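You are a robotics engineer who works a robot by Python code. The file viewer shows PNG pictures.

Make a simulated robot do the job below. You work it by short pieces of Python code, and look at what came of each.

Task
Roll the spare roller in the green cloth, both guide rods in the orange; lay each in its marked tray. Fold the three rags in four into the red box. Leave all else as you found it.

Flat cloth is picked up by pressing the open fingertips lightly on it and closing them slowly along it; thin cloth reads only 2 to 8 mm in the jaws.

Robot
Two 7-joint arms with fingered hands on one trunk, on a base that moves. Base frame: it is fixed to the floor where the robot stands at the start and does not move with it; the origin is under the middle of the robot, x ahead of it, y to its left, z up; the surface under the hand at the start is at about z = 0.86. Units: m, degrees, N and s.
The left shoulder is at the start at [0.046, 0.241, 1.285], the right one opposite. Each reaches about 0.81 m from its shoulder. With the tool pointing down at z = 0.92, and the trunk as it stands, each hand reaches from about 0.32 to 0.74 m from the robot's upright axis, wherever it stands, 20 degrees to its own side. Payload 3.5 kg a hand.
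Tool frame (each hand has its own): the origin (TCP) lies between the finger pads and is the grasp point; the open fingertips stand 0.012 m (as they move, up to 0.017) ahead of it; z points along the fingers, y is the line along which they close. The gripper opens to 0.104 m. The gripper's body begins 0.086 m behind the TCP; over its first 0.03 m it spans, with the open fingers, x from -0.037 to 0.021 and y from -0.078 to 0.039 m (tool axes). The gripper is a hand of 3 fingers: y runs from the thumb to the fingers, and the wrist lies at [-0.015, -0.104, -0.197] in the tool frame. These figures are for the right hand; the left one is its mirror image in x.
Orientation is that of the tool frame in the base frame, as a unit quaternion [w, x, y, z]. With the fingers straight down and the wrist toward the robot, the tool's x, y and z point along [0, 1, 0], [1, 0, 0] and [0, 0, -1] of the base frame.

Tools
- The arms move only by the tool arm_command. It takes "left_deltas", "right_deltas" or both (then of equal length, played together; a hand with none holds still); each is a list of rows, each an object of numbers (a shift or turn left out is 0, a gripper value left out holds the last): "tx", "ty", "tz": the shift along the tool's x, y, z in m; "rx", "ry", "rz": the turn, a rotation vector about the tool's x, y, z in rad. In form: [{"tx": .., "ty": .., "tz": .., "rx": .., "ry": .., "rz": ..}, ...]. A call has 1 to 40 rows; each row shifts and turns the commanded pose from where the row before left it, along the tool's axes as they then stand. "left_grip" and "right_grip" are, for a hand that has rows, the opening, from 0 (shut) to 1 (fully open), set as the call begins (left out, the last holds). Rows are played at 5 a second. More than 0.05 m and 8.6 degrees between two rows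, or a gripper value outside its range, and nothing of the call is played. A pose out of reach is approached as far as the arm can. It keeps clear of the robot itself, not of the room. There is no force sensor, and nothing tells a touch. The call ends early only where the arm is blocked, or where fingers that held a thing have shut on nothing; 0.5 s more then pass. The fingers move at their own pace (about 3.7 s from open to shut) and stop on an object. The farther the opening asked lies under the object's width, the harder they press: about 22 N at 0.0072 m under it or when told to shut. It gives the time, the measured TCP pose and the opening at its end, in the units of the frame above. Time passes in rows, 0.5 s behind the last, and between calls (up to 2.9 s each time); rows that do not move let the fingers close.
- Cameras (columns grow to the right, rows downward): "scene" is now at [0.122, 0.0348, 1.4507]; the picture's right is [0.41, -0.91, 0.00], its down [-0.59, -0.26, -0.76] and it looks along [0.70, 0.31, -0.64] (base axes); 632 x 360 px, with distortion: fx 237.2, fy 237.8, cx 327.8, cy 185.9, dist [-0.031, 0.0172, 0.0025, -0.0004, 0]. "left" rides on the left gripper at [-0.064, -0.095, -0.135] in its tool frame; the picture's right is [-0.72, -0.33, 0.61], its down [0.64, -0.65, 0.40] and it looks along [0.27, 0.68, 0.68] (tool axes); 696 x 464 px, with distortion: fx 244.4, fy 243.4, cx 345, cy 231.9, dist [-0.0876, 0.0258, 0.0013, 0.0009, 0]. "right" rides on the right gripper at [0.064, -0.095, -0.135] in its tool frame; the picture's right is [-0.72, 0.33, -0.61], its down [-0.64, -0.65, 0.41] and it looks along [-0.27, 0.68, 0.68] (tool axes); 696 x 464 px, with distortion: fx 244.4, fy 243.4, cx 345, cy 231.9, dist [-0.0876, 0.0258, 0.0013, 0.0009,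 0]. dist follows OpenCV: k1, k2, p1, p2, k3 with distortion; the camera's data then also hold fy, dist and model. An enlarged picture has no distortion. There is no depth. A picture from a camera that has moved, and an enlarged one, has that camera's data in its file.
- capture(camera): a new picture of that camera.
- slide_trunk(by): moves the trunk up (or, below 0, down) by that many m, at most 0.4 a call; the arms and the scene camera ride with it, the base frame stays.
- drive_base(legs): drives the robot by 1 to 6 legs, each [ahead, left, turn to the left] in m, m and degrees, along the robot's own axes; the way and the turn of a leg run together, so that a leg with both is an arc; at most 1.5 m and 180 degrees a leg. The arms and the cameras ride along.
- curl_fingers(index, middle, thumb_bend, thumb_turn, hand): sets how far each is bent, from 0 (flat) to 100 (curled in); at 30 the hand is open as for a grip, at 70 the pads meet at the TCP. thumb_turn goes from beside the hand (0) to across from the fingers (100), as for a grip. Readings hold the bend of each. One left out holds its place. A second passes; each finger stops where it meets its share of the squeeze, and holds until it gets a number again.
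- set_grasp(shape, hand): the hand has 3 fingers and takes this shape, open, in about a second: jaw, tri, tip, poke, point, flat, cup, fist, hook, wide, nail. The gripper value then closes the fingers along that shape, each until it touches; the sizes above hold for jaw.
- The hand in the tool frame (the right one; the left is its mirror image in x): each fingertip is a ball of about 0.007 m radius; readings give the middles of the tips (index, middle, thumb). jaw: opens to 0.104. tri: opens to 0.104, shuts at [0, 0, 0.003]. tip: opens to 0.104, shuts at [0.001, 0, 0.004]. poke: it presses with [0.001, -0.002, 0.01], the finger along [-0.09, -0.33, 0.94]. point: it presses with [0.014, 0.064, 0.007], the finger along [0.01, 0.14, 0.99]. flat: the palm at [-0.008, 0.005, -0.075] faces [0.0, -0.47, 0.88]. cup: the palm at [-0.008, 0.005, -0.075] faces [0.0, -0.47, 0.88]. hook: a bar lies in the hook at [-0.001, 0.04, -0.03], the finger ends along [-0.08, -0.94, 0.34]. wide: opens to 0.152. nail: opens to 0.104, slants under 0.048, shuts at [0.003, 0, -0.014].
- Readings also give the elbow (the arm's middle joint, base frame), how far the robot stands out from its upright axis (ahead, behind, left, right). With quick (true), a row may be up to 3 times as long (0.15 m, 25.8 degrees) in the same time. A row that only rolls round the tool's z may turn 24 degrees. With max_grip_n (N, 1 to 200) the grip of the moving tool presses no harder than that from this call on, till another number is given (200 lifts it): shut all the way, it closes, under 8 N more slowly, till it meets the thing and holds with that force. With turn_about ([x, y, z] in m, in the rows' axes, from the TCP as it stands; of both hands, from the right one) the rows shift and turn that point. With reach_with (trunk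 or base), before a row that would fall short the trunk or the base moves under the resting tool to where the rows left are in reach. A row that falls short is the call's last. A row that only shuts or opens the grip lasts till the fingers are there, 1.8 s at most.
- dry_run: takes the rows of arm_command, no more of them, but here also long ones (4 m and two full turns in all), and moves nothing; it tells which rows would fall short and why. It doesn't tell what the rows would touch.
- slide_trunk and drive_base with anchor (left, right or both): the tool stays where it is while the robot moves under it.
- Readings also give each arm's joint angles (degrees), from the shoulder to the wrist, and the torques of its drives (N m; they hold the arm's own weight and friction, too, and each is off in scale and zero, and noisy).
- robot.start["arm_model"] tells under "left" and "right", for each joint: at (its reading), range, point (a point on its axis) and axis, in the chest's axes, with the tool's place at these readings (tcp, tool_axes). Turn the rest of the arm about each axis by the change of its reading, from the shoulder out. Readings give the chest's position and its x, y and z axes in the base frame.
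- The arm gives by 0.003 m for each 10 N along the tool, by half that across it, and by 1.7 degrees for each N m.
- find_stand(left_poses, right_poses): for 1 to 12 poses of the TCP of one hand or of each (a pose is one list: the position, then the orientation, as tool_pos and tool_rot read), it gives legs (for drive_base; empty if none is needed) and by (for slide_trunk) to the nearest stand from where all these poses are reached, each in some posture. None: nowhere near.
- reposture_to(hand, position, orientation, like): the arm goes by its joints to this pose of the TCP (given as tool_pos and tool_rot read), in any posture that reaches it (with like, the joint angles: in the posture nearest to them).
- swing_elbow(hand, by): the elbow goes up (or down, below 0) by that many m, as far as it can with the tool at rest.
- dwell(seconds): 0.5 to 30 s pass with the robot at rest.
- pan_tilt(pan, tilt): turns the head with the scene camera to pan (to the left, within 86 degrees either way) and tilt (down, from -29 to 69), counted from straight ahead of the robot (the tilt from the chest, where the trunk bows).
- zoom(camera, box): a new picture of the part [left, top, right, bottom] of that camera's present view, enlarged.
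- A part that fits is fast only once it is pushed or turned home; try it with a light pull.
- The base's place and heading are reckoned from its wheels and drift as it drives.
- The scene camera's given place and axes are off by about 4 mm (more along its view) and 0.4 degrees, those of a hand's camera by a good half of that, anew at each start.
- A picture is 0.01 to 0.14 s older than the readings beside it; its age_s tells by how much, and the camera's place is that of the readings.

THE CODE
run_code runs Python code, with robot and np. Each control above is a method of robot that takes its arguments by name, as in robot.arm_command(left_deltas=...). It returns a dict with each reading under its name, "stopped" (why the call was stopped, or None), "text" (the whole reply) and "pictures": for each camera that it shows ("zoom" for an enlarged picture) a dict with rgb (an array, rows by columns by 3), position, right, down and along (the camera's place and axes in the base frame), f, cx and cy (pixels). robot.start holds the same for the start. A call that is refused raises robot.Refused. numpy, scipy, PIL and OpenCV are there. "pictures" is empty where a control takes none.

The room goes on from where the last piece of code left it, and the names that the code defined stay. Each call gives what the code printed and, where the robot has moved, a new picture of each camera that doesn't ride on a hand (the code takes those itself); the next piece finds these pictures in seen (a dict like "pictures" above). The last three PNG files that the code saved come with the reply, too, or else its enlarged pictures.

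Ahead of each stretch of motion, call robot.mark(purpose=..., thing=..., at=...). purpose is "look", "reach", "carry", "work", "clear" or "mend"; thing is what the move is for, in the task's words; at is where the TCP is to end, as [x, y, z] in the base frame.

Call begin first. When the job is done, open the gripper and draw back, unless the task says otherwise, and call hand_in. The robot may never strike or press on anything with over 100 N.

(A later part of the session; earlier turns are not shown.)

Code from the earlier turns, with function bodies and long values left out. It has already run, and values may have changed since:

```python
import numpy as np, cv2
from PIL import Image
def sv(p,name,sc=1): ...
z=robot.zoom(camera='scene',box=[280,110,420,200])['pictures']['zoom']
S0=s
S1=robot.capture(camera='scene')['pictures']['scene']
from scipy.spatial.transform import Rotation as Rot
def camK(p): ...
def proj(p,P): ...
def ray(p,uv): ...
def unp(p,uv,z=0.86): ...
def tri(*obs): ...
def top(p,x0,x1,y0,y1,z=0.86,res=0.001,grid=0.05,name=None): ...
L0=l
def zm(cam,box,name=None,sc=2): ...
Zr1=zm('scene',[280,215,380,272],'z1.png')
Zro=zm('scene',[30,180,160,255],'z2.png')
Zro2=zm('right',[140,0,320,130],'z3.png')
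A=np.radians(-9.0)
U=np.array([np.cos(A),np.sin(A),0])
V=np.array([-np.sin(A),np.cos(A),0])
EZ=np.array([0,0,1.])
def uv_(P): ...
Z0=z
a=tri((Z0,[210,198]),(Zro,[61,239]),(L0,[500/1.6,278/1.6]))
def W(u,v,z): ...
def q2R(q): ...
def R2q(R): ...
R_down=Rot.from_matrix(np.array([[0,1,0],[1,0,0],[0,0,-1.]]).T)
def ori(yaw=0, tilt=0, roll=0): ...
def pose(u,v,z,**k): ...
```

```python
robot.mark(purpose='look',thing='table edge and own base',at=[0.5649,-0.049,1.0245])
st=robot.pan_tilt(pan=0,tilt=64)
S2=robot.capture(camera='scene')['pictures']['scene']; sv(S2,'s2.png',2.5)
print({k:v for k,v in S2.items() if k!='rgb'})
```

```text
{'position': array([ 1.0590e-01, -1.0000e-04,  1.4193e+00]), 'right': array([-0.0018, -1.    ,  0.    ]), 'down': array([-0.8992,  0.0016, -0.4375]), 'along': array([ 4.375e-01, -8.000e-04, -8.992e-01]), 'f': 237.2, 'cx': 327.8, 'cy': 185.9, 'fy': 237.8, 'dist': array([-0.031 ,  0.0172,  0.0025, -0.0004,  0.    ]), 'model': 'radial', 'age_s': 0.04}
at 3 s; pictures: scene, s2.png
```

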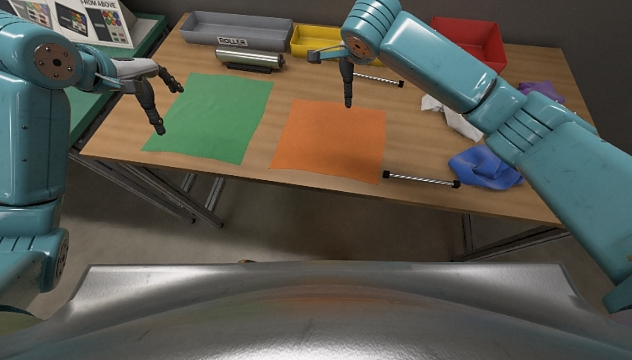

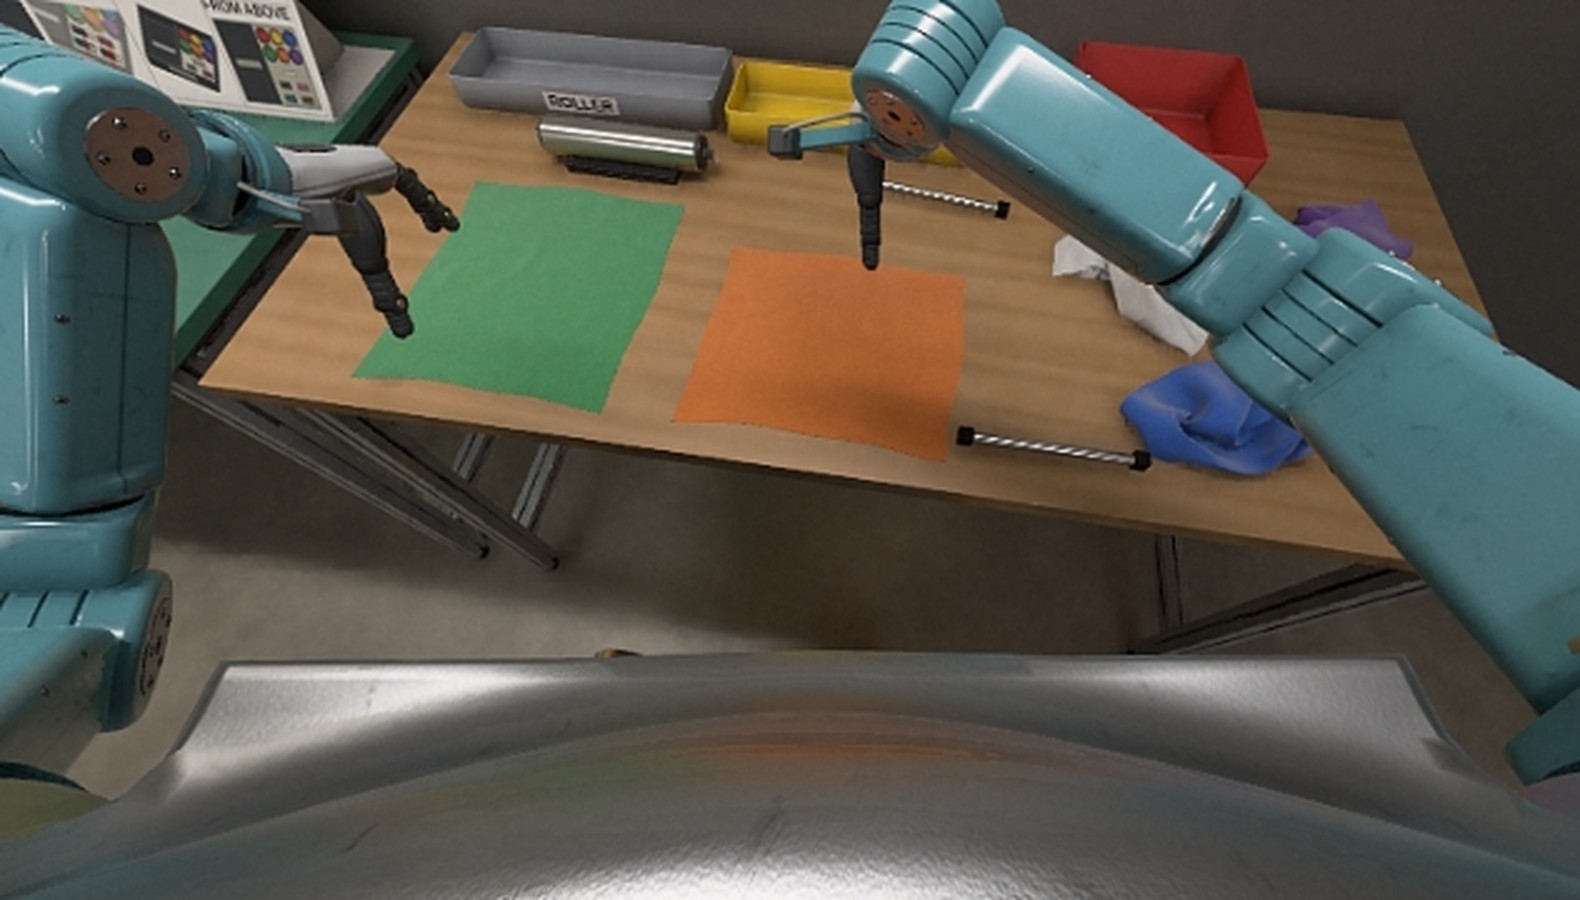

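```python
print('legs',uv_(unp(S2,np.array([(555,568),(483,556),(1132,652)])/2.5,0.0)))
print('leg S0',uv_(unp(S0,np.array([(652,765),(597,724)])/2.5,0.0)))
print('leg S1',uv_(unp(S1,np.array([(1008,735)])/2.5,0.0)))
print('wheel',unp(S2,np.array([(615,652)])/2.5,0.1))
print('table corners',uv_(unp(S2,np.array([(198,383),(462,32),(1405,120),(1400,558)])/2.5,0.86)))
zb=zm('scene',[190,225,300,287],'z5.png')
AM=robot.start['arm_model']
def fk(h,q):
    m=AM[h]; R=np.eye(3); t=np.zeros(3); pts=[];axs=[]
    for i in range(7):
        p=np.array(m['point'][i]); a=np.array(m['axis'][i]); a=a/np.linalg.norm(a)
        pts.append(R@p+t); axs.append(R@a)
        Ri=Rot.from_rotvec(a*np.radians(q[i]-m['at'][i])).as_matrix()
        t=t+R@(p-Ri@p); R=R@Ri
    T=np.array(m['tool_axes']).T
    return R@np.array(m['tcp'])+t, R@T, np.array(pts), np.array(axs)
from scipy.optimize import least_squares
def ik(h,Pc,Rc,q0,w=0.002):
    rg=np.array(AM[h]['range']); lo=rg[:,0]+2; hi=rg[:,1]-2
    q0=np.clip(q0,lo+.1,hi-.1)
    def f(q):
        p,R,_,_=fk(h,q)
        return np.r_[(p-Pc),0.2*Rot.from_matrix(R@Rc.T).as_rotvec(),w*np.radians(q-q0)]
    s=least_squares(f,q0,bounds=(lo,hi),x_scale=30)
    return s.x,np.linalg.norm(s.fun[:6])
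def chest_for(ub,vb,yaw=0,dz=0):
    Rb=Rot.from_euler('z',np.degrees(A)+yaw,degrees=True).as_matrix()
    return W(ub,vb,0)+Rb@np.array([0.026,0,1.2864+dz]), Rb@Rot.from_euler('y',4.13,degrees=True).as_matrix()
def tryik(h,ch,P,R,q0=None):
    c,Rc=ch
    if q0 is None: q0=np.array(AM[h]['at'])
    q,e=ik(h,Rc.T@(P-c),Rc.T@R.as_matrix(),np.array(q0,float))
    el=c+Rc@fk(h,q)[2][3]
    return q.round(0),round(e,4),uv_(el).round(2)
for ub,dz in [(0.1,0),(0.15,-0.1),(0.2,-0.1),(0.2,-0.15)]:
    ch=chest_for(ub,0.40,0,dz); print('stand',ub,dz)
    for nm,h,P,R in [('pick','left',W(.802,.40,.89),ori(tilt=20)),('tray','left',W(.953,.49,.9),ori(tilt=30)),('edgeL','left',W(.42,.53,.87),ori()),('edgeR','right',W(.42,.38,.87),ori()),('flat','left',W(.43,.52,.9),ori(tilt=28)),('flatR','right',W(.43,.39,.9),ori(tilt=28))]:
        print('  ',nm,*tryik(h,ch,P,R))
```

```text
legs [[ 0.4078  0.7241  0.    ]
 [ 0.4089  0.9137  0.    ]
 [ 0.4235 -0.6694  0.    ]]
leg S0 [[0.4139 0.7227 0.    ]
 [0.4103 0.9109 0.    ]]
leg S1 [[ 0.4047 -0.6683  0.    ]]
wheel [[0.30204736 0.43982492 0.1       ]]
table corners [[ 0.3682  0.7755  0.86  ]
 [ 1.0763  0.773   0.86  ]
 [ 1.0766 -0.7173  0.86  ]
 [ 0.3629 -0.5241  0.86  ]]
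stand 0.1 0
   pick [ 63. -18. -48.  12. -23. -28.  70.] 0.0092 [0.4  0.53 1.16]
   tray [ 66.  -6. -52.  11. -40. -13.  91.] 0.1021 [0.42 0.58 1.16]
   edgeL [ -5.  22. -39. 131. -14. -83.  44.] 0.0001 [0.12 0.74 1.  ]
   edgeR [ 37.  19. -85. 119.  -2. -99.  85.] 0.0 [0.31 0.09 1.04]
   flat [-13.  28. -48. 130. -52. -62.  65.] 0.0001 [0.08 0.76 1.01]
   flatR [  38.   16. -102.  117.  -35. -105.   94.] 0.0 [0.31 0.1  1.03]
stand 0.15 -0.1
   pick [ 49.  -7. -40.  67. -15. -62.  45.] 0.0001 [0.42 0.59 0.99]
   tray [ 73.  -9. -39.  12. -21. -18.  59.] 0.0231 [0.48 0.57 1.1 ]
   edgeL [   2.    9.  -45.  142.  -25. -113.   33.] 0.0422 [0.21 0.67 0.88]
   edgeR [  76.    9. -108.  137.   33. -113.  125.] 0.0001 [0.48 0.14 1.08]
   flat [-15.  24. -62. 142. -69. -78.  59.] 0.0349 [0.12 0.74 0.91]
   flatR [  22.   11.  -91.  136.  -53. -113.   64.] 0.0001 [0.29 0.13 0.9 ]
stand 0.2 -0.1
   pick [ 41.  -4. -42.  83. -17. -71.  46.] 0.0001 [0.44 0.6  0.96]
   tray [ 58.  -4. -29.  43. -18. -35.  43.] 0.0001 [0.5  0.6  1.03]
   edgeL [ -11.    6.  -56.  142.  -48. -108.   32.] 0.0619 [0.18 0.65 0.89]
   edgeR [  85.   -4. -118.  141.   44. -113.  147.] 0.0001 [0.54 0.21 1.12]
   flat [-16.  30. -75. 142. -82. -85.  67.] 0.0369 [0.16 0.77 0.92]
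   flatR [  13.   10.  -96.  137.  -66. -113.   60.] 0.0001 [0.29 0.14 0.89]
stand 0.2 -0.15
   pick [ 46.  -4. -42.  87. -13. -78.  43.] 0.0 [0.46 0.6  0.93]
   tray [ 60.  -3. -30.  51. -12. -43.  37.] 0.0001 [0.51 0.61 0.98]
   edgeL [  93.    5. -110.  142.   64. -113.  140.] 0.0785 [0.55 0.64 1.12]
   edgeR [  93.   -7. -108.  142.   59. -113.  149.] 0.012 [0.54 0.22 1.12]
   flat [-11.  20. -84. 142. -90. -95.  56.] 0.0628 [0.17 0.72 0.85]
   flatR [ 112.  -21. -114.  142.   62. -113.  164.] 0.0413 [0.51 0.29 1.21]
at 3 s; pictures: z5.png
```

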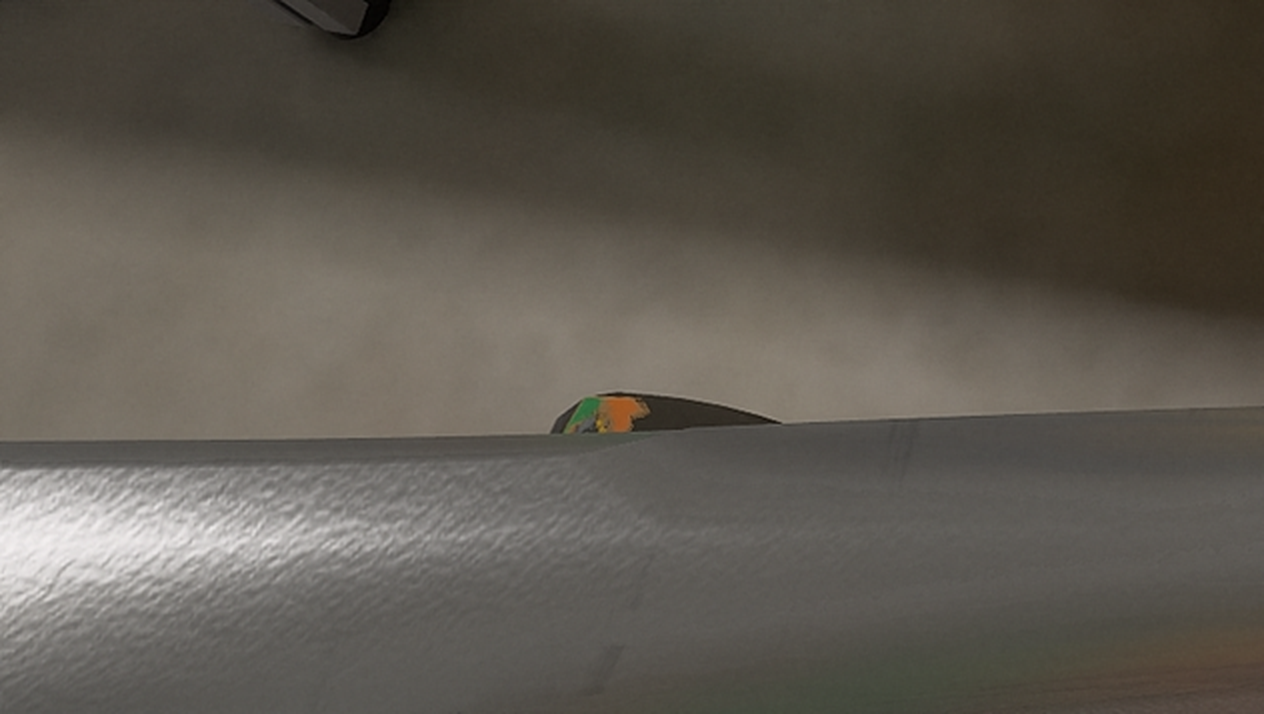

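```python
from scipy.spatial.transform import Slerp
ST=dict(st)
CMD={h:(np.array(ST[h+'_tool_pos']),q2R(ST[h+'_tool_rot'])) for h in ('left','right')}
def cur(h): return np.array(ST[h+'_tool_pos']),q2R(ST[h+'_tool_rot'])
def rows_from(P0,R0,poses):
    rows=[]
    for P,R in poses:
        d=R0.inv().apply(P-P0); rv=(R0.inv()*R).as_rotvec()
        rows.append(dict(tx=float(d[0]),ty=float(d[1]),tz=float(d[2]),rx=float(rv[0]),ry=float(rv[1]),rz=float(rv[2])))
        P0,R0=P,R
    return rows
def lin(P0,R0,P1,R1,n):
    sl=Slerp([0,1],Rot.concatenate([R0,R1]))
    return [(P0+(P1-P0)*t,sl(t)) for t in np.linspace(0,1,n+1)[1:]]
def dry(h,poses):
    P0,R0=cur(h)
    return robot.dry_run(**{h+'_deltas':rows_from(P0,R0,poses)})['text']
for z in (0.86,0.76):
    R1=ori(yaw=99,tilt=40)
    ps=[(np.array([0.40,0.0,z]),R1)]+[(np.array([x,0.0,z]),R1) for x in np.arange(0.38,0.0,-0.02)]
    print(z,dry('right',ps))
```

```text
0.86 right hand would fall short: row 18, 19, 20 (row 18: the arm would meet the robot's body; short by 0.011 m and 0.0 degrees; no clear posture reaches the last pose from here; it does with the base 0.1 m ahead and 0.0 to the left; with reach_with the robot looks for a place from which the rows are in reach)
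right fingertips at the last pose, as now bent (base frame): [[0.014, 0.046, 0.895], [0.031, 0.048, 0.895], [0.02, -0.044, 0.82]]
0.76 right hand would fall short: row 17, 18, 19, 20 (row 17: the arm would meet the robot's body; short by 0.02 m and 0.0 degrees; no clear posture reaches the last pose from here; it does with the base -0.071 m ahead and 0.071 to the left; with reach_with the robot looks for a place from which the rows are in reach)
right fingertips at the last pose, as now bent (base frame): [[0.014, 0.047, 0.795], [0.031, 0.048, 0.795], [0.02, -0.044, 0.72]]
at 3 s; pictures: scene
```

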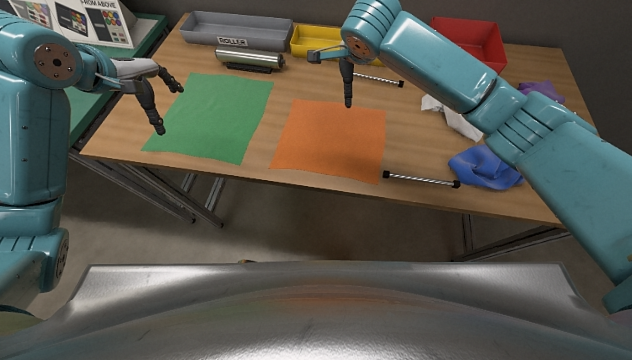

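```python
def upd(r,sync=()):
    global ST
    ST={**ST,**{k:v for k,v in r.items() if k not in('pictures',)}}
    for h in sync: CMD[h]=cur(h)
    if r.get('stopped'): print('STOPPED:',r['stopped'])
    return r
def show():
    for h in ('left','right'):
        P,R=cur(h); 
        print(h,'uvz',uv_(P),'cmd-meas',np.round(uv_(CMD[h][0])-uv_(P),4),'dang',round(np.degrees((CMD[h][1].inv()*R).magnitude()),1),'open',ST[h+'_opening'],ST[h+'_shape'],'q',np.round(ST[h+'_joint angles']).astype(int).tolist(),'elb',uv_(np.array(ST[h+'_elbow'])).round(2))
    x,y,hd=ST['robot x, y, heading']; print('base',uv_(np.array([x,y,0]))[:2],hd,'chest z',ST['chest position'][2],'t',ST['time_s'])
def dense(P0,R0,wps,rad=0.04):
    Ps=[P0]+[w[0] for w in wps]; Rs=[R0]+[w[1] for w in wps]
    n=len(Ps); sl=Slerp(np.arange(n),Rot.concatenate(Rs))
    L=[np.linalg.norm(Ps[i+1]-Ps[i]) for i in range(n-1)]
    def pl(s):
        i=min(int(s),n-2); return Ps[i]+(Ps[i+1]-Ps[i])*(s-i)
    ss=np.linspace(0,n-1,60*(n-1)+1); out=[]
    for s in ss:
        P=pl(s); k=int(round(s))
        if 0<k<n-1 and rad>0:
            a=min(0.5,rad/max(L[k-1],1e-6)); b=min(0.5,rad/max(L[k],1e-6))
            if k-a<=s<=k+b:
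                t=0.5*(s-(k-a))/a if s<k else 0.5+0.5*(s-k)/b
                P=(1-t)**2*pl(k-a)+2*t*(1-t)*Ps[k]+t*t*pl(k+b)
        out.append(P)
    return ss,np.array(out),sl
def plan(h,wps,v=0.2,w=36,rad=0.04):
    P0,R0=CMD[h]; ss,PP,sl=dense(P0,R0,wps,rad); RR=sl(ss)
    d=np.linalg.norm(np.diff(PP,axis=0),axis=1); a=np.degrees((RR[:-1].inv()*RR[1:]).magnitude())
    c=np.r_[0,np.cumsum(np.maximum(d/v,a/w)+1e-9)]
    return ss,PP,sl,c
def sample(pl,N,ease=True):
    ss,PP,sl,c=pl
    wt=np.ones(N)
    if ease and N>=4: wt[0]=0.55; wt[-1]=0.35; wt[-2]=0.75
    f=np.cumsum(wt)/wt.sum(); s=np.clip(np.interp(f*c[-1],c,ss),0,ss[-1])
    return [(np.array([np.interp(x,ss,PP[:,k]) for k in range(3)]),sl(x)) for x in s]
def build(left=None,right=None,v=0.2,w=36,rad=0.04,ease=True,nmin=1):
    pls={h:plan(h,wp,v,w,rad) for h,wp in (('left',left),('right',right)) if wp}
    T=max(p[3][-1] for p in pls.values()); N=int(np.ceil(T*5-1e-6))
    if ease and N>=3: N+=2
    N=max(N,nmin,1)
    return {h:sample(p,N,ease) for h,p in pls.items()}
def play(seq,lg=None,rg=None,check=True,**kw):
    N=len(next(iter(seq.values()))); r=None
    for i0 in range(0,N,40):
        args={h+'_deltas':rows_from(*CMD[h],s[i0:i0+40]) for h,s in seq.items()}
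        if check:
            t=robot.dry_run(**args)['text']
            if 'short' in t and 'would fall short' in t:
                raise RuntimeError('DRY: '+t)
        if lg is not None: args['left_grip']=float(lg)
        if rg is not None: args['right_grip']=float(rg)
        r=upd(robot.arm_command(**args,**kw))
        for h,s in seq.items(): CMD[h]=s[i0:i0+40][-1]
        if r.get('stopped'):
            print(r['text'][:600])
            for h in seq: CMD[h]=cur(h)
            raise RuntimeError('stopped')
    return r
def move(left=None,right=None,lg=None,rg=None,v=0.2,w=36,rad=0.04,ease=True,nmin=1,check=True,**kw):
    return play(build(left,right,v,w,rad,ease,nmin),lg,rg,check,**kw)
def drymove(left=None,right=None,**k):
    seq=build(left,right,**k)
    return robot.dry_run(**{h+'_deltas':rows_from(*CMD[h],s[:40]) for h,s in seq.items()})['text']
def grip(lg=None,rg=None,n=1,**kw):
    seq={h:[CMD[h]]*n for h,g in (('left',lg),('right',rg)) if g is not None}
    return play(seq,lg,rg,check=False,**kw)
def wp(u,v,z,**k): return (W(u,v,z),ori(**k))
def mark(p,t,at): robot.mark(purpose=p,thing=t,at=[round(float(x),4) for x in (at[0] if isinstance(at,tuple) else at)])
def drive_to(u,v,yaw=0,**kw):
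    x,y,hd=ST['robot x, y, heading']; T=W(u,v,0)
    th=np.radians(np.degrees(A)+yaw-hd); c,s=np.cos(np.radians(hd)),np.sin(np.radians(hd))
    d=np.array([c*(T[0]-x)+s*(T[1]-y),-s*(T[0]-x)+c*(T[1]-y)])
    if abs(th)>1e-4:
        M=np.array([[np.sin(th),-(1-np.cos(th))],[1-np.cos(th),np.sin(th)]])/th; d=np.linalg.solve(M,d)
    return upd(robot.drive_base(legs=[[float(d[0]),float(d[1]),float(np.degrees(th))]],**kw),sync=('left','right'))
def cap(c='scene'): return robot.capture(camera=c)['pictures'][c]
def topt(p,u0,u1,v0,v1,z=0.86,res=0.0005,grid=0.05,name=None):
    us=np.arange(u1,u0,-res); vs=np.arange(v1,v0,-res)
    Vv,Uu=np.meshgrid(vs,us)
    P=Uu.reshape(-1,1)*U+Vv.reshape(-1,1)*V+EZ*z
    uv=np.nan_to_num(proj(p,P),nan=-10).astype(np.float32).reshape(Uu.shape+(2,))
    im=cv2.remap(np.ascontiguousarray(p['rgb']).astype(np.uint8),uv[...,0],uv[...,1],cv2.INTER_CUBIC)
    if grid:
        ov=im.copy()
        gu=np.arange(np.ceil(u0/grid-1e-6)*grid,u1,grid); gv=np.arange(np.ceil(v0/grid-1e-6)*grid,v1,grid)
        for g in gu: y=int(round((u1-g)/res)); cv2.line(ov,(0,y),(im.shape[1],y),(255,255,255),1)
        for g in gv: x=int(round((v1-g)/res)); cv2.line(ov,(x,0),(x,im.shape[0]),(255,255,255),1)
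        im=cv2.addWeighted(im,0.75,ov,0.25,0)
        for g in gu: cv2.putText(im,'%.2f'%g,(2,int(round((u1-g)/res))-2),0,0.45,(0,255,255),1)
        for g in gv: cv2.putText(im,'%.2f'%g,(int(round((v1-g)/res))+1,13),0,0.45,(0,255,255),1)
    if name: Image.fromarray(im).save(name)
    return im
def zat(cam,P,half=0.15,name=None,sc=2):
    p=cap(cam); H,Wd=p['rgb'].shape[:2]
    c=proj(p,P)[0]; dist=np.dot(P-p['position'],p['along']); hw=min(max(p['f']*half/dist,Wd/12),Wd/2); hh=hw*H/Wd
    cx=np.clip(c[0],hw,Wd-hw); cy=np.clip(c[1],hh,H-hh)
    return zm(cam,[int(cx-hw),int(cy-hh),int(cx+hw),int(cy+hh)],name,sc)
for ub,dz in [(0.14,0),(0.14,0.06),(0.08,0.0)]:
    ch=chest_for(ub,0.36,0,dz); print('stand',ub,dz)
    for nm,h,P,R in [('pick','left',W(.802,.398,.892),ori(tilt=6)),('pre','left',W(.78,.398,.97),ori(tilt=15)),('edgeL','left',W(.425,.56,.87),ori()),('edgeR','right',W(.425,.345,.87),ori()),('flat','left',W(.46,.454,.85),ori(tilt=28)),('flatR','right',W(.46,.454,.85),ori(tilt=28))]:
        print('  ',nm,*tryik(h,ch,P,R))
```

```text
stand 0.14 0
   pick [ 55.  -9. -35.  39.  -4. -51.  38.] 0.0001 [0.43 0.54 1.12]
   pre [ 46.  -2. -37.  72.  -9. -65.  40.] 0.0001 [0.4  0.57 1.08]
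   edgeL [-21.  30. -23. 139.  -8. -74.  39.] 0.0001 [0.1  0.74 1.03]
   edgeR [  35.   18.  -89.  122.   -6. -104.   88.] 0.0 [0.34 0.05 1.03]
   flat [ -7.  27. -59. 118. -59. -65.  78.] 0.0001 [0.14 0.71 1.01]
   flatR [  36.   -5. -107.   89.  -31. -102.  103.] 0.0 [0.34 0.17 1.03]
stand 0.14 0.06
   pick [ 60. -15. -38.  12.  -6. -31.  46.] 0.0064 [0.44 0.51 1.2 ]
   pre [ 43.  -4. -36.  63. -13. -55.  43.] 0.0001 [0.39 0.56 1.13]
   edgeL [-23.  26. -23. 127. -11. -61.  38.] 0.0001 [0.08 0.72 1.09]
   edgeR [ 31.  19. -91. 112. -11. -93.  90.] 0.0 [0.32 0.05 1.08]
   flat [ -3.  26. -64. 104. -63. -63.  92.] 0.0001 [0.16 0.71 1.06]
   flatR [  32.   -7. -109.   74.  -32.  -94.  110.] 0.0001 [0.32 0.18 1.08]
stand 0.08 0.0
   pick [ 68. -14. -36.  12.   1. -32.  39.] 0.03 [0.39 0.51 1.18]
   pre [ 58.  -8. -34.  46.  -7. -52.  39.] 0.0001 [0.38 0.54 1.13]
   edgeL [ -8.  28. -24. 131.  -1. -76.  36.] 0.0 [0.1  0.73 1.01]
   edgeR [ 39.  18. -83. 115.   0. -97.  84.] 0.0 [0.3  0.05 1.04]
   flat [ -4.  21. -50. 113. -52. -57.  71.] 0.0001 [0.1  0.69 1.  ]
   flatR [  40.   -4. -102.   84.  -28.  -94.  101.] 0.0 [0.3  0.17 1.04]
at 3 s; pictures: none, as the robot has not moved
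```

```python
mark('reach','spare roller',W(0.616,0.696,1.045))
drive_to(0.14,0.36)
show(); print(ST['stands out'])
S3=cap(); sv(S3,'s.png',2.5)
topt(S3,0.3,1.1,0.1,0.8,res=0.001,name='t.png')
```

```text
left uvz [0.6097 0.7026 1.0449] cmd-meas [0. 0. 0.] dang 0.0 open 0.1037 jaw q [26, 40, -4, 119, 37, -95, 21] elb [0.29 0.8  1.08]
right uvz [0.7037 0.3189 1.0244] cmd-meas [0. 0. 0.] dang 0.0 open 0.1037 jaw q [66, 15, -63, 89, 29, -88, 58] elb [0.46 0.07 1.16]
base [0.1366 0.3622] -8.5 chest z 1.2864 t 5.8
[0.64, 0.24, 0.51, 0.36]
at 6 s; pictures: scene, s.png, t.png
```

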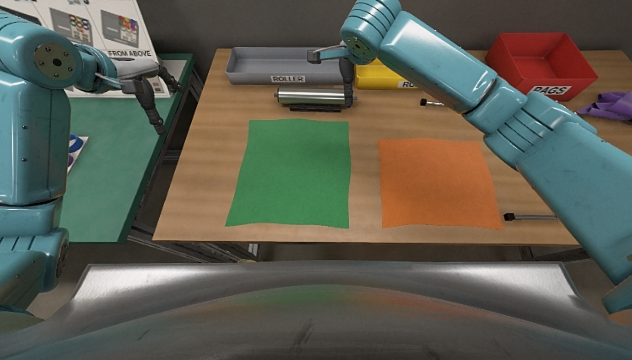

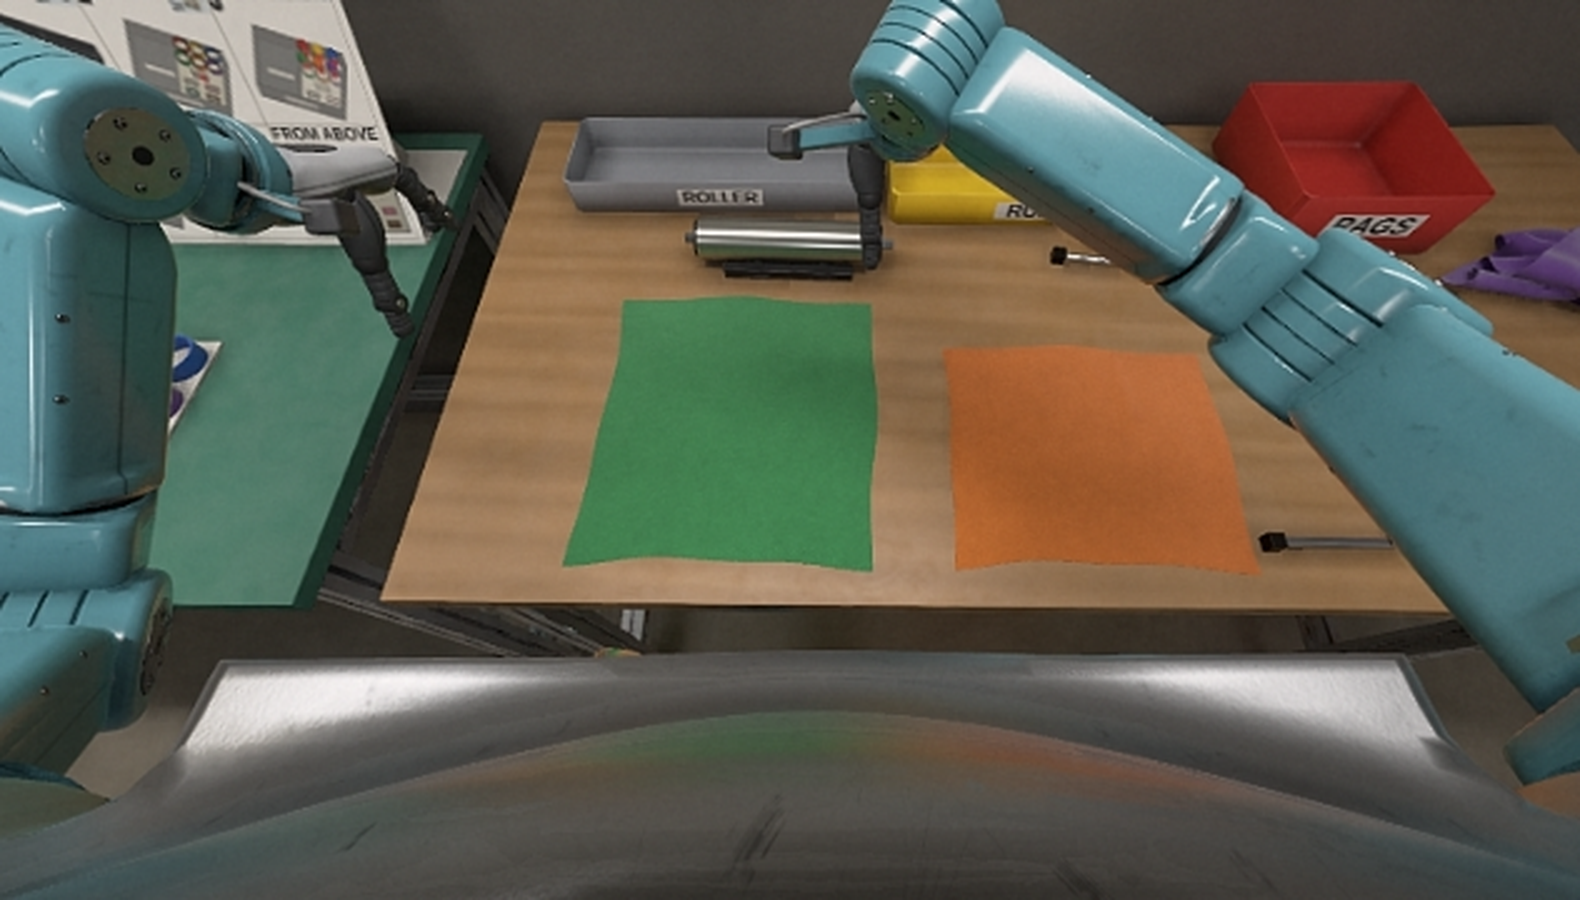

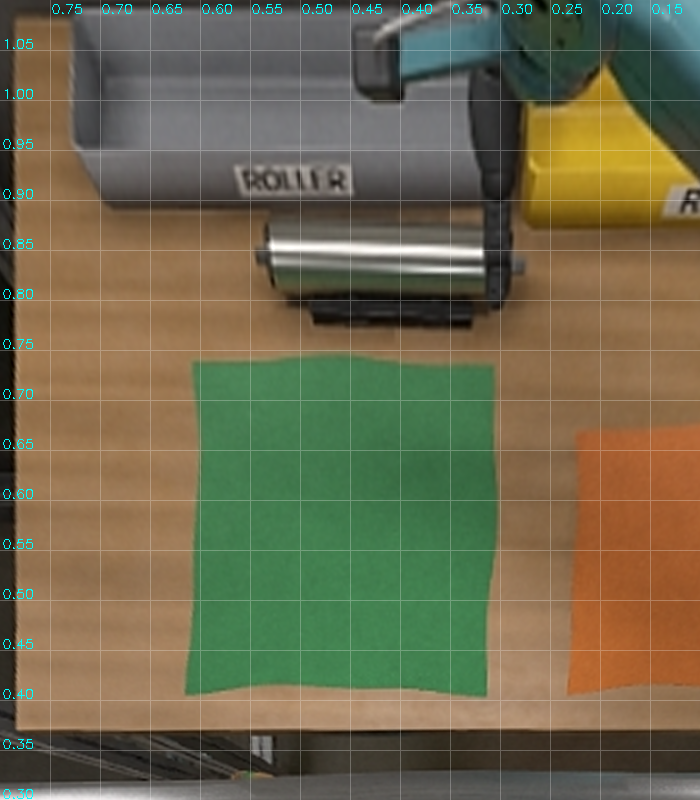

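```python
mark('reach','spare roller',W(0.795,0.404,0.955))
move(left=[wp(0.77,0.43,1.01,tilt=8),wp(0.795,0.404,0.955,tilt=6)],right=[wp(0.46,0.20,0.99)],lg=0.78,rg=0.5)
show()
Za=zat('scene',W(0.80,0.40,0.89),0.2,'a.png')
Zb=zat('left',W(0.80,0.40,0.89),0.25,'b.png')
Zc=zat('right',W(0.80,0.40,0.89),0.2,'c.png')
```

```text
Traceback (most recent call last):
  File "code12", line 3, in <module>
    move(left=[wp(0.77,0.43,1.01,tilt=8),wp(0.795,0.404,0.955,tilt=6)],right=[wp(0.46,0.20,0.99)],lg=0.78,rg=0.5)
    ~~~~^^^^^^^^^^^^^^^^^^^^^^^^^^^^^^^^^^^^^^^^^^^^^^^^^^^^^^^^^^^^^^^^^^^^^^^^^^^^^^^^^^^^^^^^^^^^^^^^^^^^^^^^^
  File "code10", line 64, in move
    return play(build(left,right,v,w,rad,ease,nmin),lg,rg,check,**kw)
  File "code10", line 53, in play
    raise RuntimeError('DRY: '+t)
RuntimeError: DRY: right hand would fall short: row 10, 11, 12 (row 10: joint 4 at its end (1 is at the shoulder); short by 0.008 m and 0.0 degrees; the last pose is in reach with the trunk moved by 0.05 m; with reach_with the robot looks for a place from which the rows are in reach)
left fingertips at the last pose, as now bent (base frame): [[0.904, 0.259, 0.958], [0.908, 0.276, 0.957], [0.79, 0.283, 0.947]]
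right fingertips at the last pose, as now bent (base frame): [[0.544, 0.122, 0.987], [0.542, 0.105, 0.986], [0.427, 0.134, 0.988]]
at 6 s; pictures: scene
```

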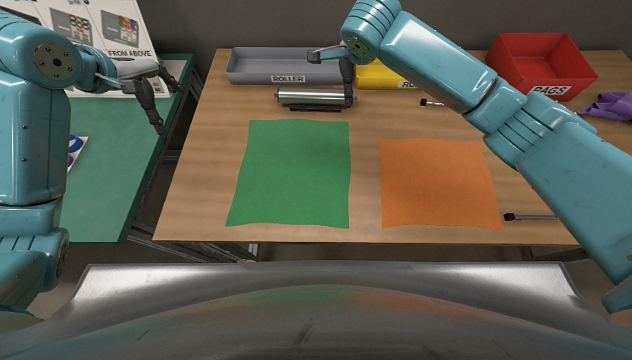

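```python
mark('reach','spare roller',W(0.795,0.404,0.955))
move(left=[wp(0.77,0.43,1.01,tilt=8),wp(0.795,0.404,0.955,tilt=6)],right=[wp(0.48,0.21,0.94)],lg=0.78,rg=0.5)
show()
Za=zat('scene',W(0.80,0.40,0.89),0.2,'a.png')
Zb=zat('left',W(0.80,0.40,0.89),0.25,'b.png')
Zc=zat('right',W(0.80,0.40,0.89),0.2,'c.png')
```

```text
left uvz [0.7949 0.4039 0.9546] cmd-meas [0.0001 0.0001 0.0004] dang 0.4 open 0.08 jaw q [59, -2, -47, 54, 8, -64, 42] elb [0.44 0.57 1.13]
right uvz [0.4804 0.21   0.9399] cmd-meas [-0.0004  0.      0.0001] dang 0.3 open 0.0509 jaw q [38, 47, -71, 141, 11, -95, 78] elb [ 0.32 -0.08  1.1 ]
base [0.1368 0.3626] -8.5 chest z 1.2861 t 8.7
at 9 s; pictures: scene, a.png, b.png, c.png
```

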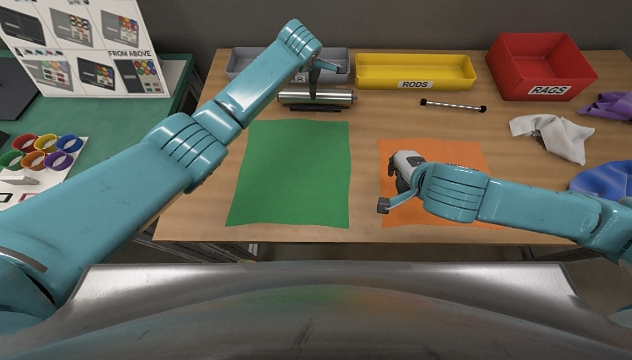

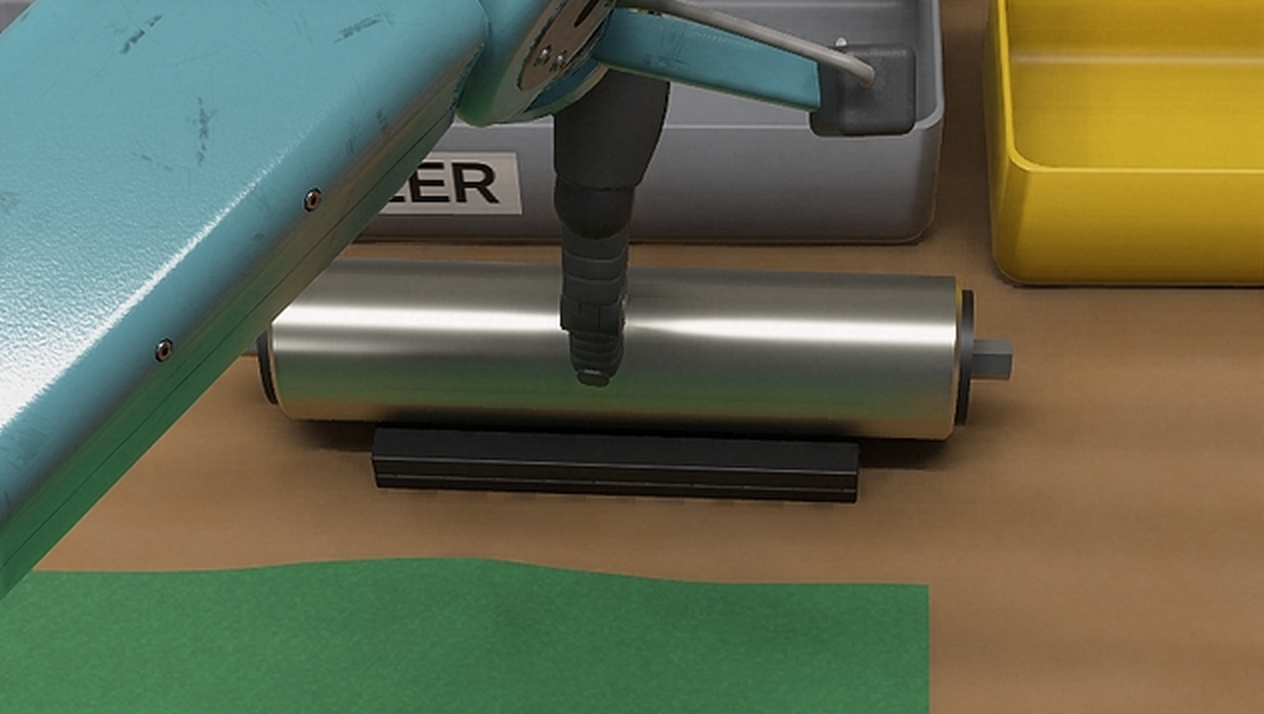

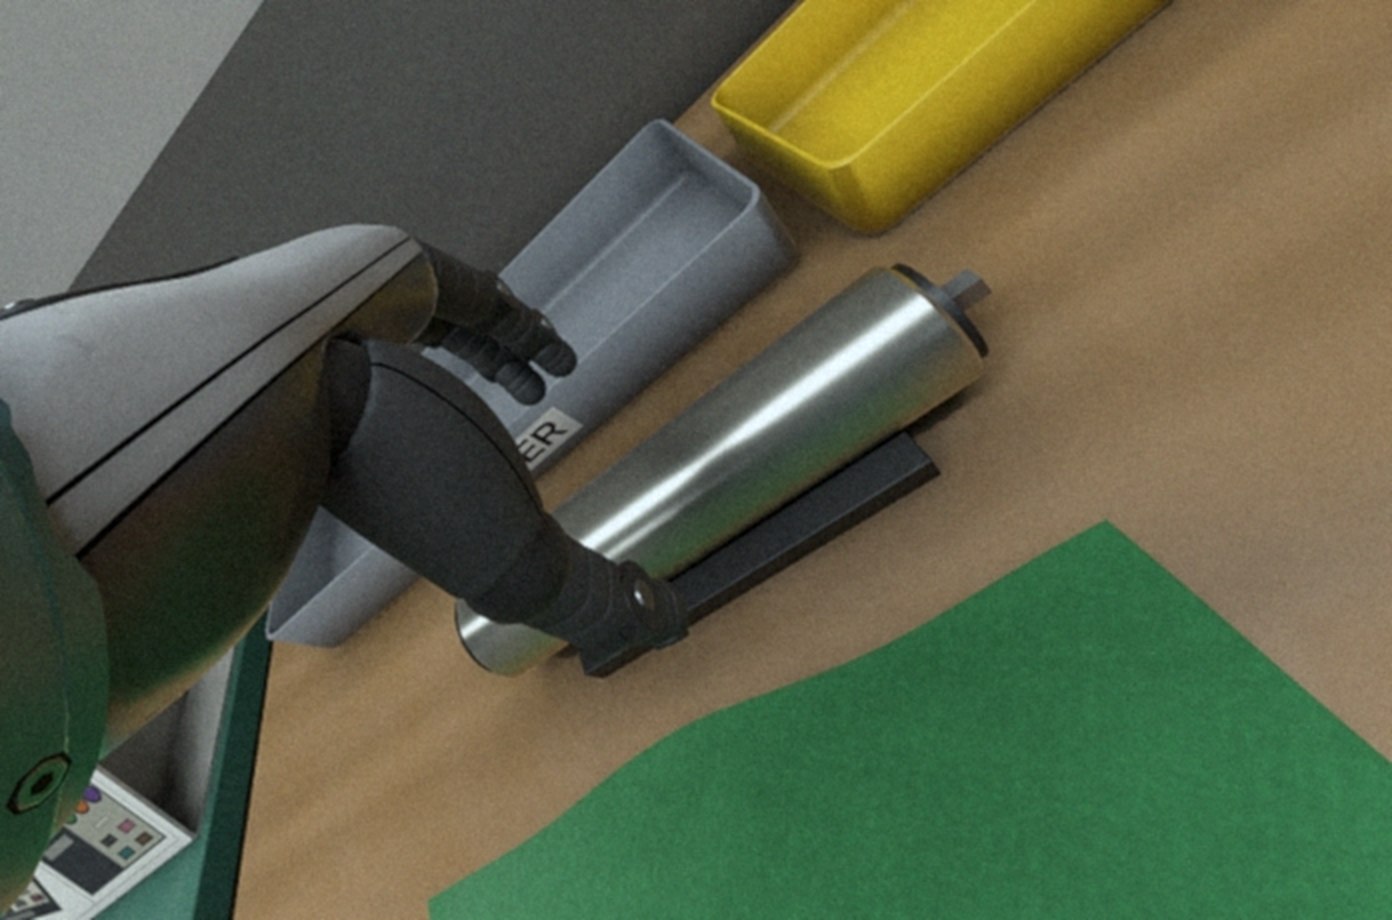

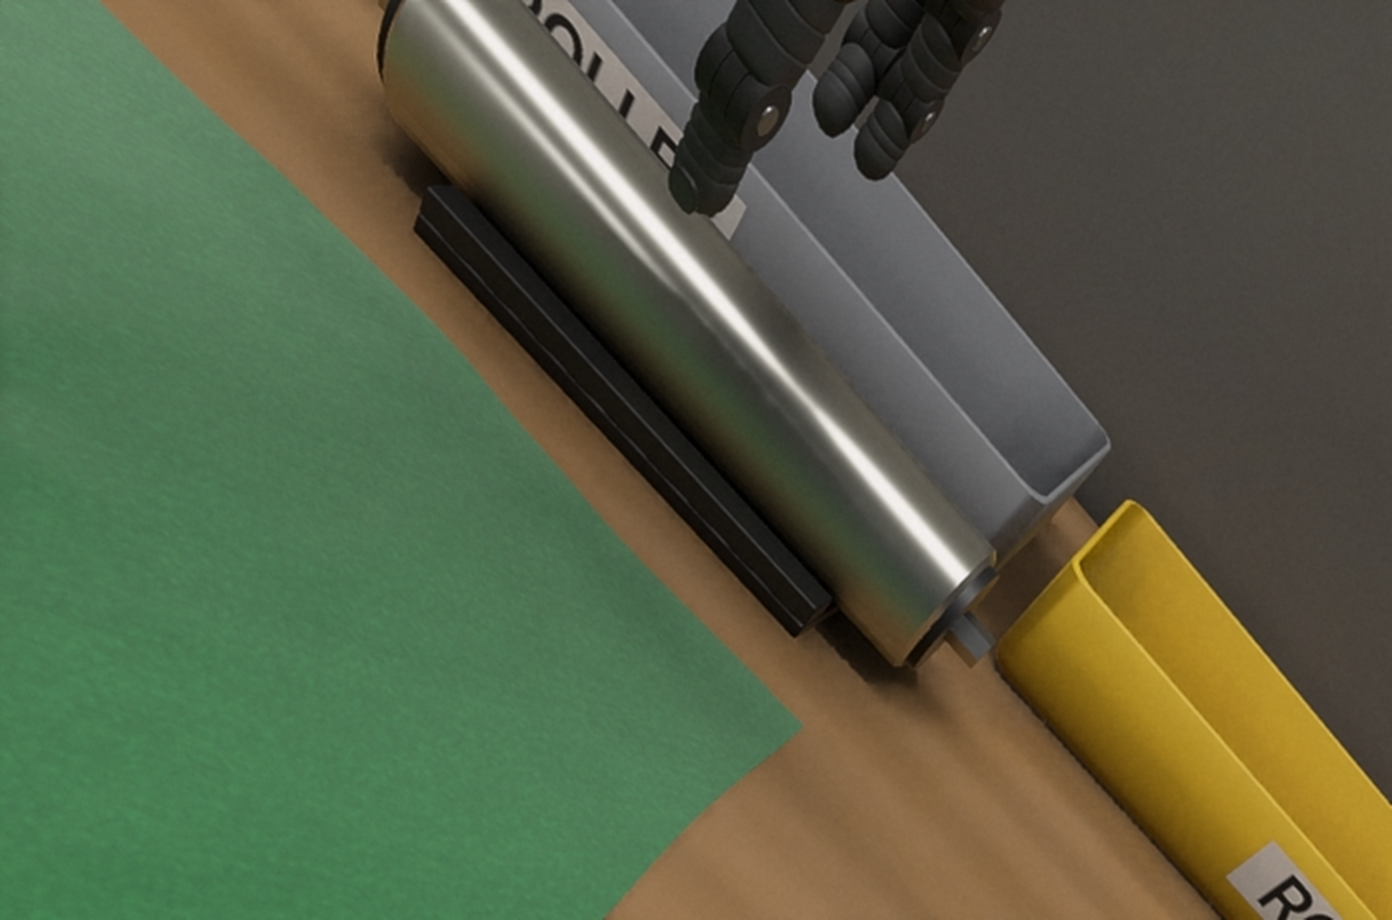

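```python
def T(*obs,sc=2):
    X,e=tri(*[(p,[uv[0]/sc-0.25,uv[1]/sc-0.25]) for p,uv in obs]); print(uv_(X),e); return X
T((Za,(929,585)),(Zb,(1107,520)),(Zc,(804,727)))
T((Zb,(1107,520)),(Zc,(804,727)))
T((Za,(1013,359)),(Zb,(981,280)),(Zc,(984,654)))
T((Za,(857,501)),(Zb,(941,473)),(Zc,(797,637)))
T((Za,(376,487)),(Zb,(598,677)),(Zc,(414,229)))
T((Za,(858,470)),(Zb,(935,461)),(Zc,(810,621)))
def cylfit(obs,x0):
    # obs: (pic,uv) silhouette points; cylinder: axis u=a+b(v-0.4), z=c, radius r
    def f(x):
        o=[]
        for p,uv in obs:
            c,D=ray(p,[uv[0]/2-.25,uv[1]/2-.25]); d=D[0]; ax=V+x[1]*U; n=np.cross(d,ax); n/=np.linalg.norm(n)
            o.append(abs(np.dot(W(x[0],0.4,x[2])-c,n))-x[3])
        return o
    s=least_squares(f,x0); print(s.x.round(4),np.round(s.fun,4)); return s.x
cylfit([(Za,(350,261)),(Za,(900,274)),(Za,(330,420)),(Za,(900,438)),(Zb,(870,275)),(Zb,(600,481)),(Zb,(955,392)),(Zb,(535,666)),(Zc,(400,125)),(Zc,(870,638)),(Zc,(900,443)),(Zc,(640,135))],[0.8,0,0.89,0.025])
print(uv_(unp(Za,[(272/2,335/2),(958/2,355/2)],0.89)))
```

```text
[0.7376 0.3018 0.8573] [0.0023, 0.0017, 0.0006]
[0.7376 0.3007 0.8577] [0.0006, 0.0006]
[0.8048 0.2747 0.8893] [0.0027, 0.0024, 0.0005]
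[0.7735 0.3248 0.8576] [0.0023, 0.0015, 0.0009]
[0.7805 0.4874 0.8561] [0.0018, 0.0009, 0.001]
[0.7758 0.3245 0.8657] [0.0029, 0.0022, 0.001]
[0.8086 0.0297 0.8887 0.0245] [-0.0015 -0.0007  0.0013  0.0015  0.0003  0.     -0.0012 -0.0014 -0.0004
  0.      0.0003  0.0018]
[[0.8105 0.5187 0.89  ]
 [0.804  0.2952 0.89  ]]
at 9 s; pictures: none, as the robot has not moved
```

```python
g=wp(0.8085,0.404,0.890,tilt=4,yaw=-1.7)
mark('reach','spare roller',g)
move(left=[wp(0.807,0.404,0.925,tilt=4,yaw=-1.7),g],v=0.1)
grip(lg=0.3)
show(); print(ST['left_fingertips'],ST['left_bend'],ST['left_joint torques'])
zat('right',W(0.80,0.40,0.89),0.15,'c.png');
```

```text
left uvz [0.8078 0.4039 0.8899] cmd-meas [0.0007 0.0001 0.0001] dang 0.3 open 0.0394 jaw q [66, -8, -65, 26, 25, -43, 44] elb [0.45 0.54 1.16]
right uvz [0.4801 0.2101 0.9399] cmd-meas [-0.0001 -0.0001  0.0001] dang 0.3 open 0.0509 jaw q [38, 47, -71, 140, 11, -95, 78] elb [ 0.32 -0.08  1.1 ]
base [0.1368 0.3626] -8.5 chest z 1.2869 t 12.1
[[-0.0064, 0.0271, 0.0039], [0.0109, 0.0284, 0.0038], [-0.0002, -0.0307, 0.0033]] [54.0, 54.0, 55.0, 100.0] [14.6, -2.56, 1.34, 2.99, -0.34, 0.63, 0.05]
at 12 s; pictures: scene, c.png
```

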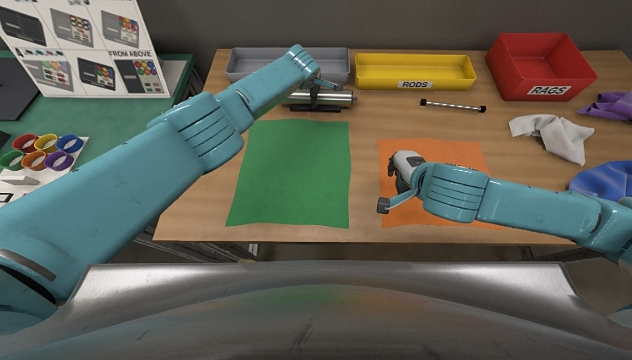

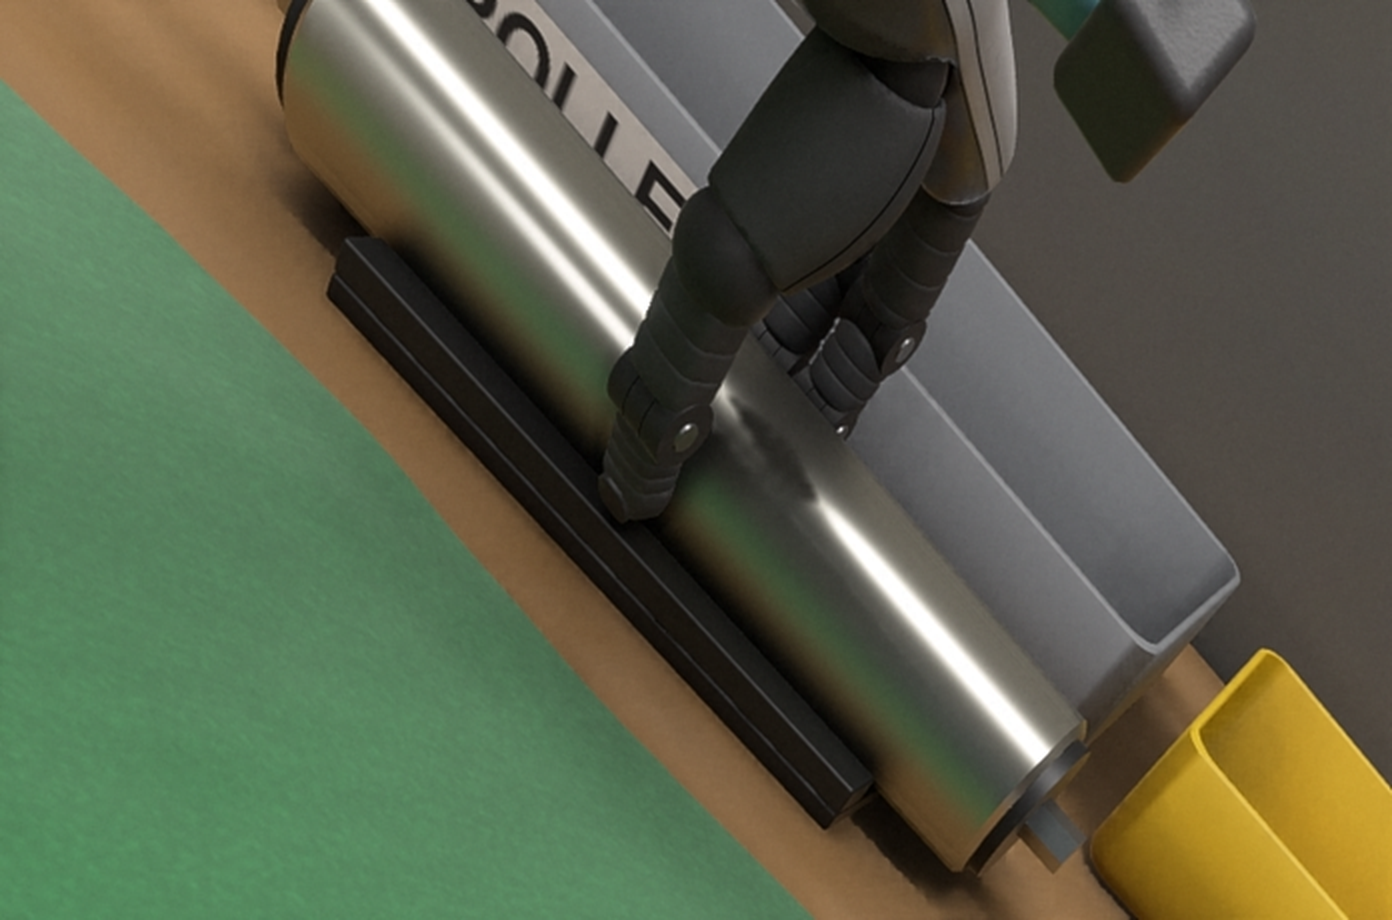

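```python
mark('carry','spare roller',W(0.548,0.457,0.886))
move(left=[wp(0.805,0.404,0.94,tilt=4,yaw=-1.7),wp(0.56,0.457,0.94,tilt=4),wp(0.548,0.457,0.905,tilt=4)],v=0.16,rad=0.025)
show(); print(ST['left_fingertips'],ST['left_bend'],ST['left_joint torques'])
Za=zat('scene',W(0.56,0.45,0.89),0.3,'a.png')
Zb=zat('left',W(0.55,0.45,0.89),0.25,'b.png')
Zc=zat('right',W(0.55,0.45,0.89),0.2,'c.png')
```

```text
left uvz [0.5474 0.4571 0.9046] cmd-meas [ 0.0006 -0.0001  0.0004] dang 0.2 open 0.0384 jaw q [43, 32, -75, 120, 6, -88, 77] elb [0.36 0.74 1.08]
right uvz [0.48 0.21 0.94] cmd-meas [0. 0. 0.] dang 0.3 open 0.0509 jaw q [38, 47, -71, 141, 11, -95, 78] elb [ 0.32 -0.08  1.1 ]
base [0.1368 0.3626] -8.5 chest z 1.2859 t 15.2
[[-0.0064, 0.0271, 0.0039], [0.0109, 0.0284, 0.0038], [-0.0002, -0.0307, 0.0033]] [54.0, 54.0, 55.0, 100.0] [9.15, 0.56, 4.49, 4.61, -1.16, 0.41, 0.12]
at 15 s; pictures: scene, a.png, b.png, c.png
```

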